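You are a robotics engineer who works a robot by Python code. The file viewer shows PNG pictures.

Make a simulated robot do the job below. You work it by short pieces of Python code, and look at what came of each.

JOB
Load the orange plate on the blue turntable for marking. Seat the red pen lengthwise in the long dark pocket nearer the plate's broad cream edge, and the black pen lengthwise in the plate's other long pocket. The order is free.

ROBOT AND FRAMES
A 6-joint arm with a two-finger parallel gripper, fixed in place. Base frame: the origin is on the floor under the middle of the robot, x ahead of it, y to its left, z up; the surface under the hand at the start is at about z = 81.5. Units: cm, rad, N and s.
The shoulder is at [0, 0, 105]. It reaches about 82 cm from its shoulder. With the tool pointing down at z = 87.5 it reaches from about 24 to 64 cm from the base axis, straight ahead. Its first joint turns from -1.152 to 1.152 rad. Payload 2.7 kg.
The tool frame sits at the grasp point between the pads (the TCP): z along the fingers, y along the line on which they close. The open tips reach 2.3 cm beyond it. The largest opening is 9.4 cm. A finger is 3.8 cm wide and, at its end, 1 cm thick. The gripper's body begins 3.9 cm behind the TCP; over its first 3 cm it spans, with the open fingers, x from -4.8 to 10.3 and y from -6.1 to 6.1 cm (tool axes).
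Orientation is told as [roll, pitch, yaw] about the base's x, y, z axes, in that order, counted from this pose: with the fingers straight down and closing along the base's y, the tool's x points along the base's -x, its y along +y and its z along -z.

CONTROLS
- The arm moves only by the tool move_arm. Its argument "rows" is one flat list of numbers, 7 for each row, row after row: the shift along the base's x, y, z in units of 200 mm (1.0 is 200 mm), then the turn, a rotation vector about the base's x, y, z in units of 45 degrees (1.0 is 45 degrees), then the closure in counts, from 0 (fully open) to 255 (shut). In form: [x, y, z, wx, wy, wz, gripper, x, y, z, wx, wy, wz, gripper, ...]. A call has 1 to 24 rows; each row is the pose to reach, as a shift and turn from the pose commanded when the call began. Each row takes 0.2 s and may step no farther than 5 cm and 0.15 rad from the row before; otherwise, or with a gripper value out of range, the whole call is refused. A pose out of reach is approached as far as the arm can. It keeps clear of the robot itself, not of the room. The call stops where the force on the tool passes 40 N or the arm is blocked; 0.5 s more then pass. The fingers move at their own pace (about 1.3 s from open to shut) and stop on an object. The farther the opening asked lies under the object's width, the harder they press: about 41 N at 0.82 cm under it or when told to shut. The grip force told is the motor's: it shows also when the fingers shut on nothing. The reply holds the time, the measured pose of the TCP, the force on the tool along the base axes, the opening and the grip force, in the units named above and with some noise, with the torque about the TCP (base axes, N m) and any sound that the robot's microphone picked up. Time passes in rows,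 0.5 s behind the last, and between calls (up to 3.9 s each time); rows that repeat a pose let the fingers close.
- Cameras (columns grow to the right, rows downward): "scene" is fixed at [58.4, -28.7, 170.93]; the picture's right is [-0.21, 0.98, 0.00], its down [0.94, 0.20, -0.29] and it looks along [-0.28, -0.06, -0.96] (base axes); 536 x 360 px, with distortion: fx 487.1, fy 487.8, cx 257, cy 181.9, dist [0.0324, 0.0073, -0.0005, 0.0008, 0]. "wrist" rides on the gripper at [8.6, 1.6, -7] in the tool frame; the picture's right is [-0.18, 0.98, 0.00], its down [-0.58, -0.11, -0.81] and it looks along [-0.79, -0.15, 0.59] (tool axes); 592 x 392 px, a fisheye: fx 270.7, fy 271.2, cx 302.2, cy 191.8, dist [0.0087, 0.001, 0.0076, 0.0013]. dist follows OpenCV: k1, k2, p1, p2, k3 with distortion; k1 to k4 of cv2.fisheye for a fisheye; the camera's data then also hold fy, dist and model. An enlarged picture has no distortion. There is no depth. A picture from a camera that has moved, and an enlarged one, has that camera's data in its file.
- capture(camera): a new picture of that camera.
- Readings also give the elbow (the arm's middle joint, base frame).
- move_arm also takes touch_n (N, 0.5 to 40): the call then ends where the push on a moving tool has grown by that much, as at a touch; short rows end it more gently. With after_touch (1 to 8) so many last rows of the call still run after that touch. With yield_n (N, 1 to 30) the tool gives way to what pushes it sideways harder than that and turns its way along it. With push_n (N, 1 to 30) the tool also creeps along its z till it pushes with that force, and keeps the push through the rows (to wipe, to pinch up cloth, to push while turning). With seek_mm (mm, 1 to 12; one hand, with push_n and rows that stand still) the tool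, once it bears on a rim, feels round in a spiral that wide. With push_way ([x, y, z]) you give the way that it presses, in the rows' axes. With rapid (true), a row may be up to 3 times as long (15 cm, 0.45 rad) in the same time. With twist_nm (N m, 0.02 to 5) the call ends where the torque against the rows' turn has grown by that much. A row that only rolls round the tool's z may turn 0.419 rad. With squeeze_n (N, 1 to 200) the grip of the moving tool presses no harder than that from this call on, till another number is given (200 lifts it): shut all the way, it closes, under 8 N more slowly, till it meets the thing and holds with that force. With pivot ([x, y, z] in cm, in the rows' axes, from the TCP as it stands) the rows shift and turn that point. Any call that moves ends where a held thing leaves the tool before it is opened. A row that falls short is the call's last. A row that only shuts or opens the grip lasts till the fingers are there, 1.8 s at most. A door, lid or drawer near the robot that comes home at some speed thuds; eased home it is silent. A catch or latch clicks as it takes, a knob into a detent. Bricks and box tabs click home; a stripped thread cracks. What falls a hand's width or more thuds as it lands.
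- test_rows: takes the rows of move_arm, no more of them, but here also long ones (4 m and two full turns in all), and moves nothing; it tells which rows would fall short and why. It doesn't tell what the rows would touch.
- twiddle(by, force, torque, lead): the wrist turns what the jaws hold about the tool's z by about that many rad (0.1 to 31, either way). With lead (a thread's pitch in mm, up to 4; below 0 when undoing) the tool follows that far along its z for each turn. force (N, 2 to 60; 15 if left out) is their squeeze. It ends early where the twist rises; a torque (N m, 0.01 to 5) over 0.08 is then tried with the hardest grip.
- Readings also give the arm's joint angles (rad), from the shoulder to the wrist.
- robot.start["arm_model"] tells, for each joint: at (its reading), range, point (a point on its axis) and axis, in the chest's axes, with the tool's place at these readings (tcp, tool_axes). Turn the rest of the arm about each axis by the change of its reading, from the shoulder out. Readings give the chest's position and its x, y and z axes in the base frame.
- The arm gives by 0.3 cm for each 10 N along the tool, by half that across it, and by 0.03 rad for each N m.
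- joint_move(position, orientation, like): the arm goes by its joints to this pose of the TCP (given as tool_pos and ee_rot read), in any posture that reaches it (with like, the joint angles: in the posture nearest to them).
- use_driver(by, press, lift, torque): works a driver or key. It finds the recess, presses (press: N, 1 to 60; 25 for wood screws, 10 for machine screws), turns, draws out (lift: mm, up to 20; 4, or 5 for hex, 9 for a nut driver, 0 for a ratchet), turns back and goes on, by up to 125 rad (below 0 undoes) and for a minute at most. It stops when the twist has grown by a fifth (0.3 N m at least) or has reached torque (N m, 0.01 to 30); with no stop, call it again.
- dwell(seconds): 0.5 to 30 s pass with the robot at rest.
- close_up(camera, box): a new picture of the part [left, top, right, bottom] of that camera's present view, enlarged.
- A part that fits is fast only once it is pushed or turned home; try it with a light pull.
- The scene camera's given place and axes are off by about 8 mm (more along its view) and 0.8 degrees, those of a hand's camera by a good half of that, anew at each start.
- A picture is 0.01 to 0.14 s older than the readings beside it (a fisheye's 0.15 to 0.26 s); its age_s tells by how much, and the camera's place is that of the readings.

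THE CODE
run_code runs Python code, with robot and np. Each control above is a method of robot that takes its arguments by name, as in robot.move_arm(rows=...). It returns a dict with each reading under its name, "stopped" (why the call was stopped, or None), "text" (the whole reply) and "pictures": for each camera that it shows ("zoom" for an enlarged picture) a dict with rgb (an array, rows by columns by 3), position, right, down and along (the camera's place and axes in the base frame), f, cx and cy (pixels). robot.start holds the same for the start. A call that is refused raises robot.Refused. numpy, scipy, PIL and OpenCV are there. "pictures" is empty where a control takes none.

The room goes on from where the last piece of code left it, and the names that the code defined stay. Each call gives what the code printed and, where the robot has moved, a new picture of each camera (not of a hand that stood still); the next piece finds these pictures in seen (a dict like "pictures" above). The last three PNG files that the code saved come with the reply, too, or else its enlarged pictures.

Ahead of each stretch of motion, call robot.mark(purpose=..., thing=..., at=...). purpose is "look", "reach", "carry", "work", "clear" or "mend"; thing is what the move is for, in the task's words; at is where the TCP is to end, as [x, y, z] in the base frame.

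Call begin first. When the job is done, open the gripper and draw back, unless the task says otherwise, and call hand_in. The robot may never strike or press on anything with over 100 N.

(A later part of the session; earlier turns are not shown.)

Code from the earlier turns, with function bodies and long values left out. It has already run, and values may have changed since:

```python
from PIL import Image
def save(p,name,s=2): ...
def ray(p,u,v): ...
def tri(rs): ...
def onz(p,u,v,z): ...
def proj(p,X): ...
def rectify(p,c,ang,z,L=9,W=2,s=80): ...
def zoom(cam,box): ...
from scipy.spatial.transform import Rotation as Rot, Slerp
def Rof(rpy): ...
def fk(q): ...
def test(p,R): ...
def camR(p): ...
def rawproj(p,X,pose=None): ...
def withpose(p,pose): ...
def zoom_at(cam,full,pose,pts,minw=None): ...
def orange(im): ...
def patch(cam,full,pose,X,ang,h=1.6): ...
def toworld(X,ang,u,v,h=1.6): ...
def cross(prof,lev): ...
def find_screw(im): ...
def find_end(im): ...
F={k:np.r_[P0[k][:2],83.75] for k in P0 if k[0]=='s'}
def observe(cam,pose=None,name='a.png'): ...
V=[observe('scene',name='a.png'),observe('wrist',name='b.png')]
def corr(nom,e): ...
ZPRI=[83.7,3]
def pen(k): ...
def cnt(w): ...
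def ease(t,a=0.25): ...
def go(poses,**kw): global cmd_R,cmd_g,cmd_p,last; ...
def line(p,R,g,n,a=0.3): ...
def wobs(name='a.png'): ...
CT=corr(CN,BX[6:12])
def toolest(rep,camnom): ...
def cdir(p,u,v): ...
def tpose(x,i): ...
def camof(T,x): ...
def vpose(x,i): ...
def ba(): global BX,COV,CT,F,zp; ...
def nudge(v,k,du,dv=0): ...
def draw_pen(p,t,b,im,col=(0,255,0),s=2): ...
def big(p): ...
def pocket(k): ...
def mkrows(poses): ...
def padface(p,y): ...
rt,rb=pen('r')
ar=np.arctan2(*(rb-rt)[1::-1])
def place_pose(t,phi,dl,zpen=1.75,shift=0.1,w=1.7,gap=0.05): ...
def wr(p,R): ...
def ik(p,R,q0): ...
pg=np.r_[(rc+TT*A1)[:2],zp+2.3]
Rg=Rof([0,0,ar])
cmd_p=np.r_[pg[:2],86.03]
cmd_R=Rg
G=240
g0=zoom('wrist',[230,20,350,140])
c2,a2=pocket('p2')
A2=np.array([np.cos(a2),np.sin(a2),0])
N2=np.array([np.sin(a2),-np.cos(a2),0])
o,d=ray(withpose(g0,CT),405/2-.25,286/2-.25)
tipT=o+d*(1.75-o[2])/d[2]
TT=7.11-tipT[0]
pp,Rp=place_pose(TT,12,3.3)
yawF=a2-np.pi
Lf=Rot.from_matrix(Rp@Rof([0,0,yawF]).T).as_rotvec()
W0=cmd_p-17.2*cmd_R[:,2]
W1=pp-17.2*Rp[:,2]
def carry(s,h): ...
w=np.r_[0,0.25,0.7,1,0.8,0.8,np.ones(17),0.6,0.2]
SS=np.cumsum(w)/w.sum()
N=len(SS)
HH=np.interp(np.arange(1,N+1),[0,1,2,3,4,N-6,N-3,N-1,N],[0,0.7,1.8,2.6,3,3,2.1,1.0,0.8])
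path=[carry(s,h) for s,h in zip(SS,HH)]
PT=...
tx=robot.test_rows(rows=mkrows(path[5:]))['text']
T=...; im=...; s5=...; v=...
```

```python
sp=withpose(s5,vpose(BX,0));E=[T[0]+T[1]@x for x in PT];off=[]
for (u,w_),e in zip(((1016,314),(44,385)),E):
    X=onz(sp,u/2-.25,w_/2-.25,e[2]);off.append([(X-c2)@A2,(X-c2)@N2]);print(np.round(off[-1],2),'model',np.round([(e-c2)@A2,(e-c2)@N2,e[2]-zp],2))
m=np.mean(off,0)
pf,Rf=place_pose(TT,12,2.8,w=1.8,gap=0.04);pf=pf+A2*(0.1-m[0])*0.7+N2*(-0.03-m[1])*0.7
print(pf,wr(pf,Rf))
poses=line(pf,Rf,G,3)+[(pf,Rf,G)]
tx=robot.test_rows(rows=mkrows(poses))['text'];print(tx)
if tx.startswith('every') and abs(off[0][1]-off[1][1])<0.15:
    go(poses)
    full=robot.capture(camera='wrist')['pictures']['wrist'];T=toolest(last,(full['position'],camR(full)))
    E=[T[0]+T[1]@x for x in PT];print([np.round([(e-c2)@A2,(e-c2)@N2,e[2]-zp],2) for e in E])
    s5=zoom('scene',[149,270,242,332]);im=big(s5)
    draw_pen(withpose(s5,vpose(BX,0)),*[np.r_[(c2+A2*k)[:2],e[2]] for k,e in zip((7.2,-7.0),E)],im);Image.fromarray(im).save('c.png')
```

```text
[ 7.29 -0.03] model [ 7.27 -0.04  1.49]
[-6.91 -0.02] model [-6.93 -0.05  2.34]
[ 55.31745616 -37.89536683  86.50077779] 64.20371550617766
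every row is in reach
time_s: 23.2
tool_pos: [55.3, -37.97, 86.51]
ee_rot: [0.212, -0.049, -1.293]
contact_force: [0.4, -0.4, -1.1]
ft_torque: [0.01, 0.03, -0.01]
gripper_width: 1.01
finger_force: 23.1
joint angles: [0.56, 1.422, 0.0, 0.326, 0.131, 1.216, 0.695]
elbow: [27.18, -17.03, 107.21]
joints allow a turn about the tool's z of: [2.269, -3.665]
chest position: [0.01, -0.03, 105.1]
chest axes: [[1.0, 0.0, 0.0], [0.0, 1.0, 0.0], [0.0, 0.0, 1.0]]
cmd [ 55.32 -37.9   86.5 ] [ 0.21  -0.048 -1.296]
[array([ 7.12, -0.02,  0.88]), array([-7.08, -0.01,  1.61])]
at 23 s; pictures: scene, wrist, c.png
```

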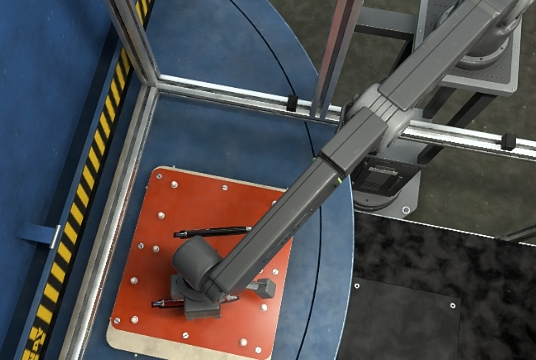

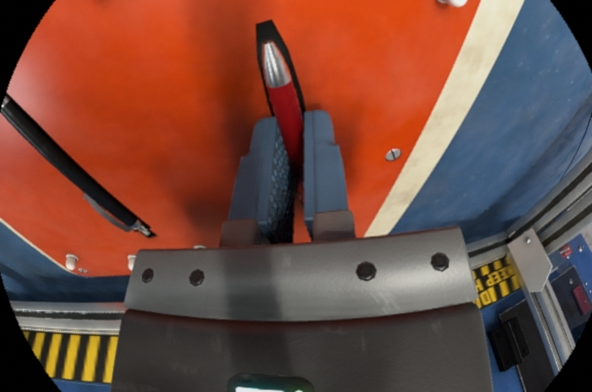

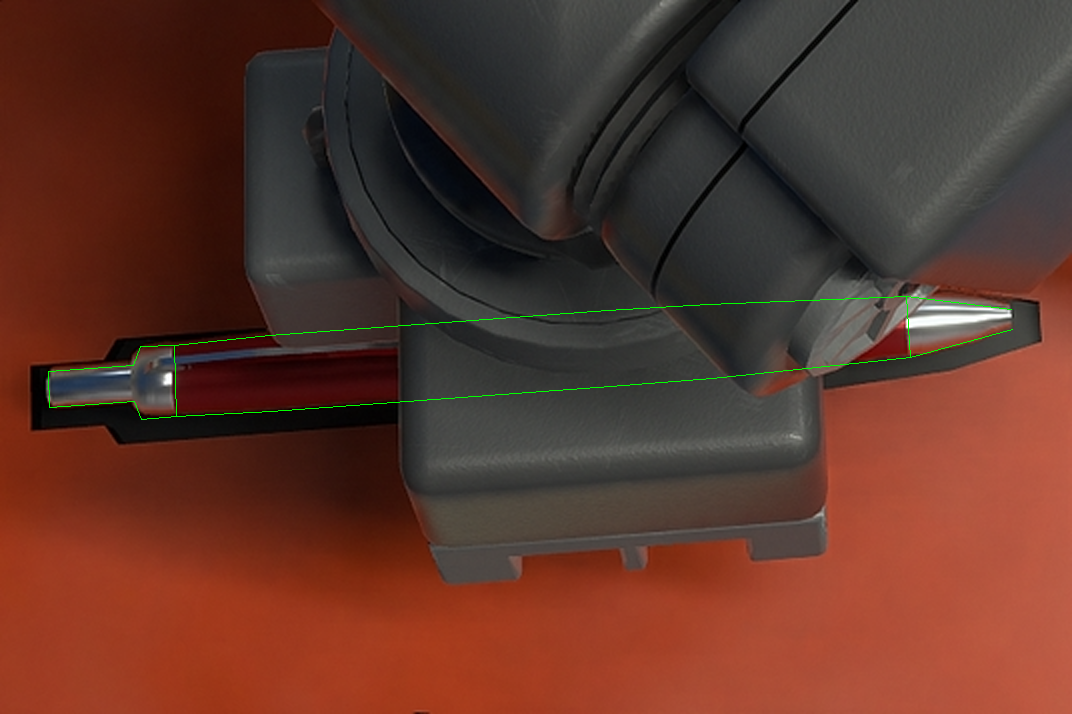

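```python
robot.mark(purpose='clear',thing='red pen',at=list(pf))
go([(pf,Rf,cnt(1.8)),(pf,Rf,cnt(1.8))])
s5=zoom('scene',[149,270,242,332]);save(s5,'a.png')
g3=zoom('wrist',[220,5,360,145]);im=big(g3)
draw_pen(withpose(g3,camof(T,BX)),c2+7.11*A2-[0,0,.05],c2-7.11*A2-[0,0,.05],im);Image.fromarray(im).save('b.png')
```

```text
time_s: 24.0
tool_pos: [55.3, -37.99, 86.47]
ee_rot: [0.212, -0.049, -1.293]
contact_force: [0.6, -0.3, -0.4]
mean force: [-0.09, 0.21, -0.08]
ft_torque: [0.02, 0.01, -0.02]
gripper_width: 1.78
finger_force: 0.1
joint angles: [0.56, 1.424, 0.0, 0.326, 0.131, 1.216, 0.695]
elbow: [27.2, -17.07, 107.08]
joints allow a turn about the tool's z of: [2.269, -3.665]
chest position: [0.01, -0.03, 105.1]
chest axes: [[1.0, 0.0, 0.0], [0.0, 1.0, 0.0], [0.0, 0.0, 1.0]]
cmd [ 55.32 -37.9   86.5 ] [ 0.21  -0.048 -1.296]
at 24 s; pictures: scene, wrist, a.png, b.png
```

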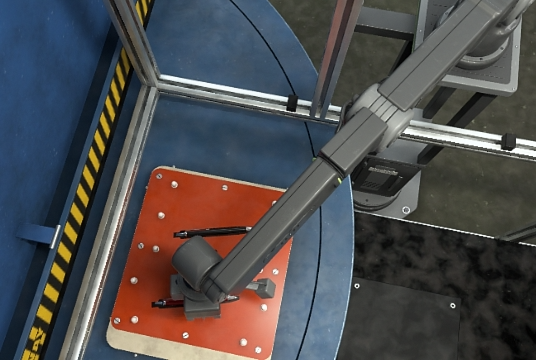

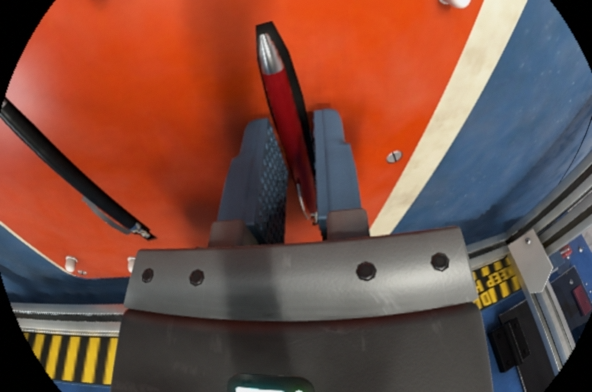

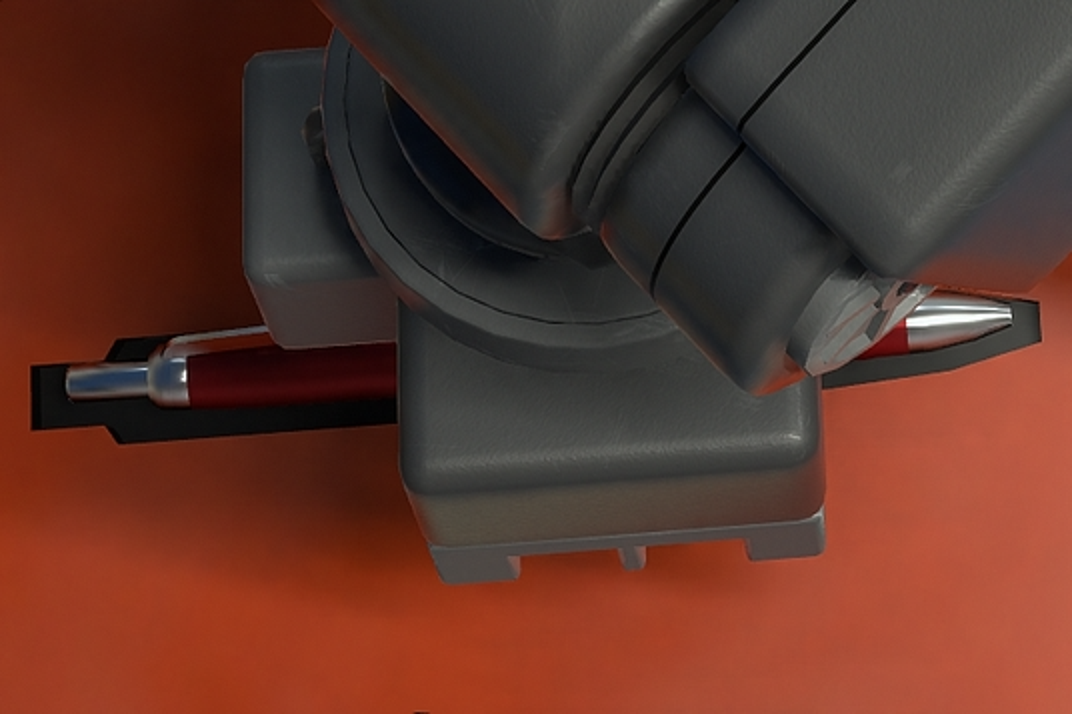

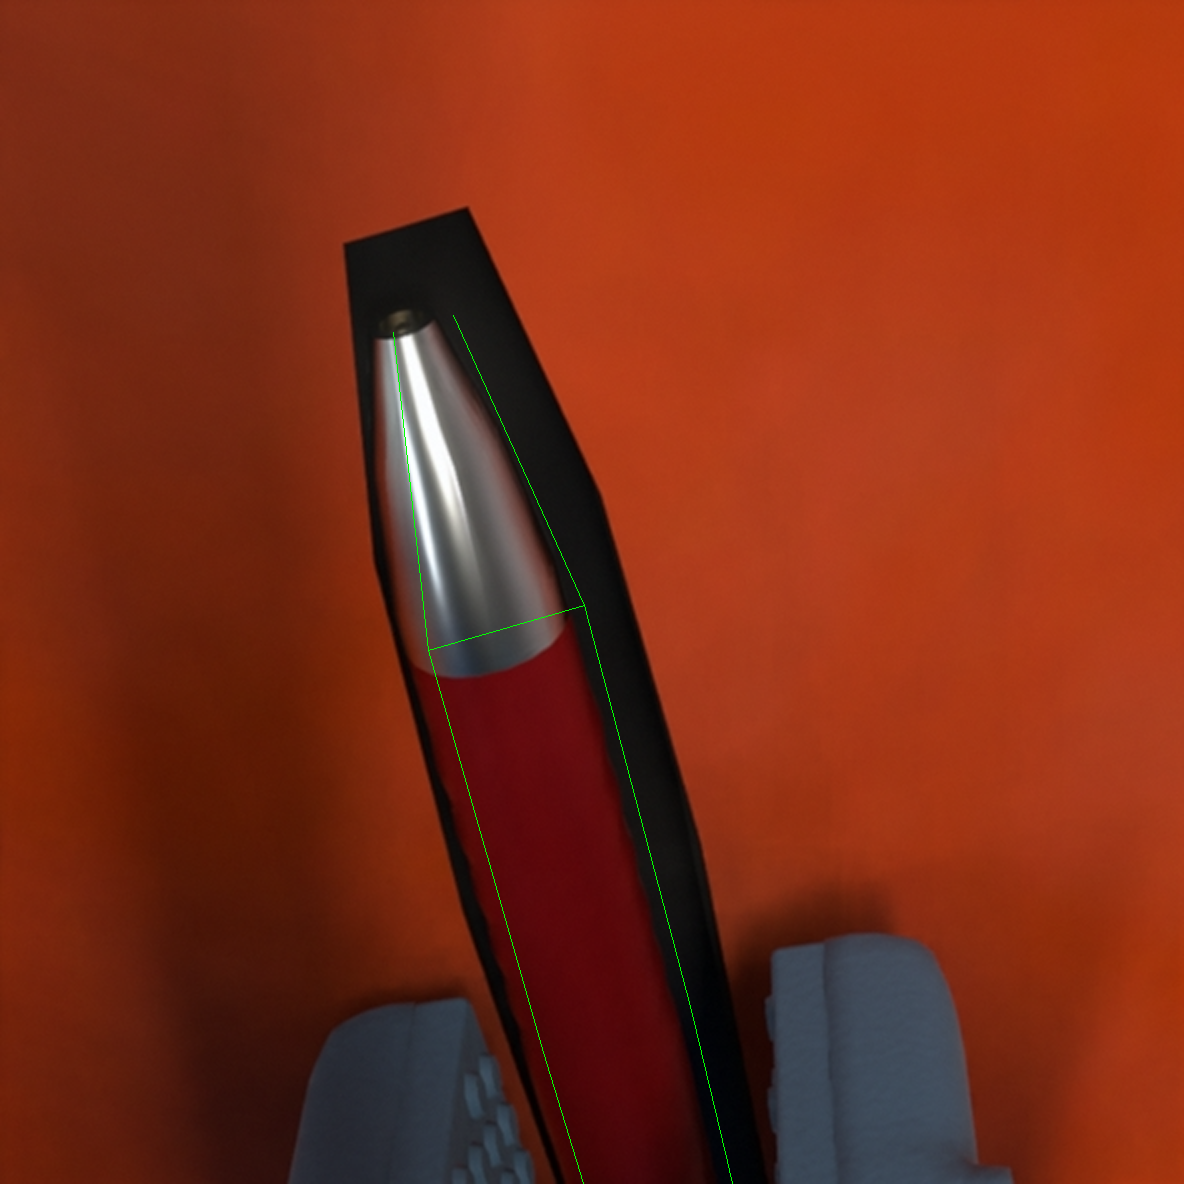

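```python
end=np.array([38.5,-29.5,106.]);Re=Rof([0,0,yawF]);mid=pf-Rf[:,2]*12
sl=Slerp([0,1],Rot.from_matrix([Rf,Re]));poses=[]
for s in ease(np.arange(1,12)/11,0.35):
    p=(1-s)**2*pf+2*s*(1-s)*mid+s*s*end
    poses.append((p,sl(s*s).as_matrix(),cnt(1.8) if p[2]<89.5 else 0))
print(max(wr(p,R) for p,R,g in poses))
tx=robot.test_rows(rows=mkrows(poses))['text'];print(tx)
if tx.startswith('every'):
    robot.mark(purpose='clear',thing='red pen',at=list(end))
    go(poses)
    full=robot.capture(camera='wrist')['pictures']['wrist'];T=toolest(last,(full['position'],camR(full)));wp=camof(T,BX)
    sfull=robot.capture(camera='scene')['pictures']['scene'];ims=[]
    for k in('p1','p2'):
        c,a=pocket(k);pts=np.array([F[k+e]+[dx,dy,0] for e in'bt' for dx in(-1.5,1.5) for dy in(-1,1)])
        for cam,fl,po in(('scene',sfull,vpose(BX,0)),('wrist',full,wp)):
            ims.append(rectify(zoom_at(cam,fl,po,pts),c,a,zp,W=1.5))
    Image.fromarray(np.vstack(ims)).save('a.png');save(zoom('scene',[90,150,320,360]),'b.png');print(wp[0])
```

```text
64.11830964678843
every row is in reach
time_s: 26.6
tool_pos: [38.49, -29.3, 106.13]
ee_rot: [-0.003, 0.0, -1.296]
contact_force: [0.1, -0.1, 0.2]
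ft_torque: [-0.03, -0.03, 0.01]
gripper_width: 9.39
finger_force: 0.0
joint angles: [0.552, 0.478, 0.0, 1.456, -0.003, 1.208, 0.745]
elbow: [14.68, -9.23, 132.1]
joints allow a turn about the tool's z of: [2.269, -3.665]
chest position: [0.01, -0.03, 105.1]
chest axes: [[1.0, 0.0, 0.0], [0.0, 1.0, 0.0], [0.0, 0.0, 1.0]]
cmd [ 38.5 -29.5 106. ] [ 0.     0.    -1.296]
[ 37.85861559 -20.62953407 113.03750646]
at 27 s; pictures: scene, wrist, a.png, b.png
```

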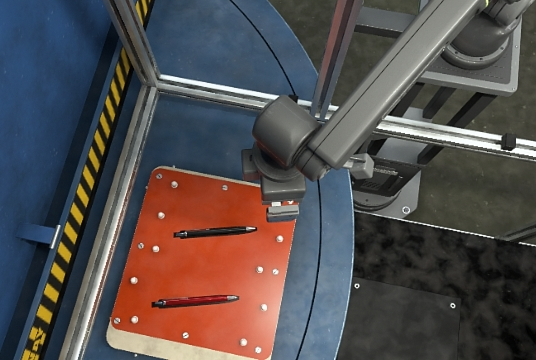

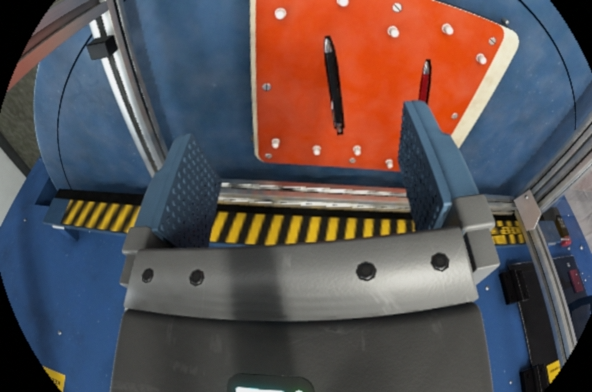

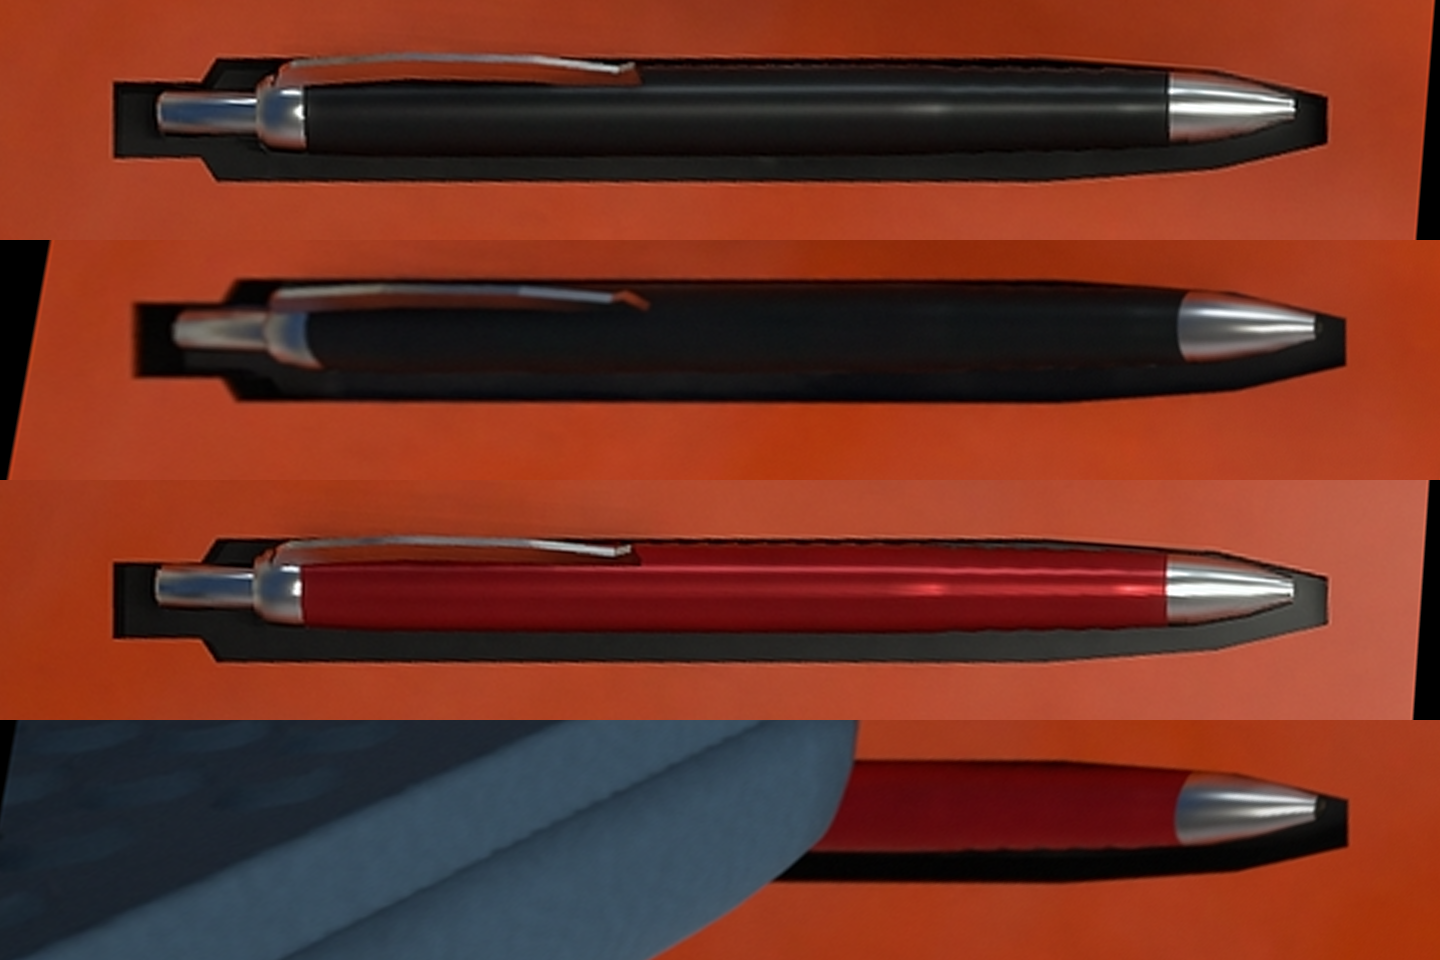

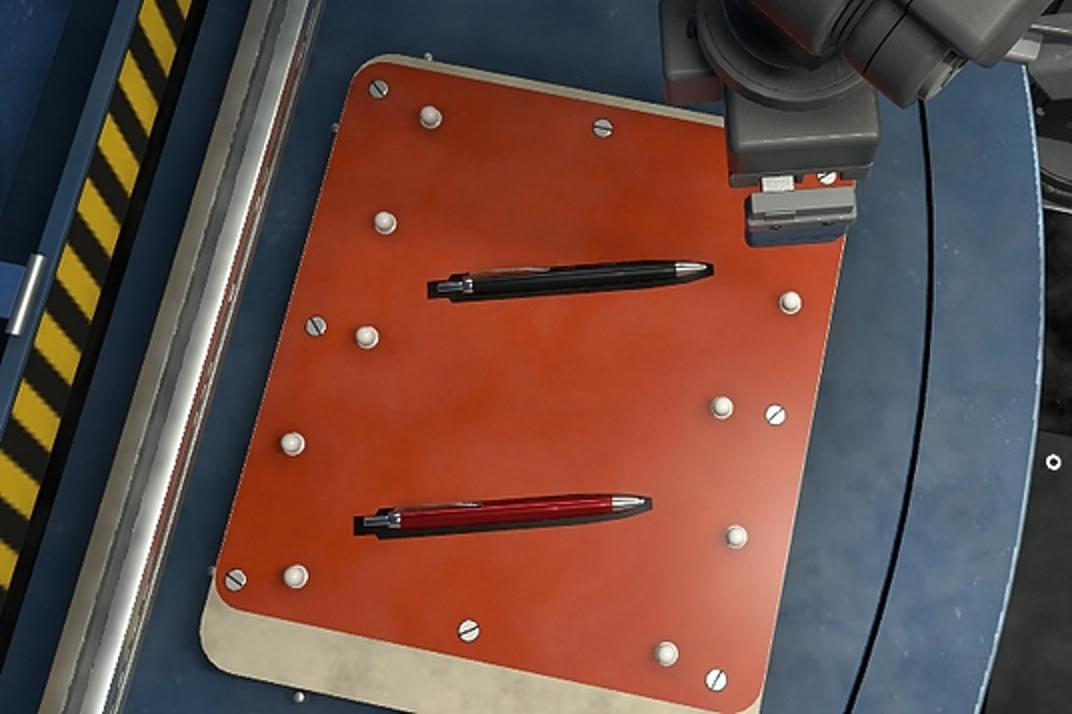

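Request:
hand_in()

```text
Handed in.
```

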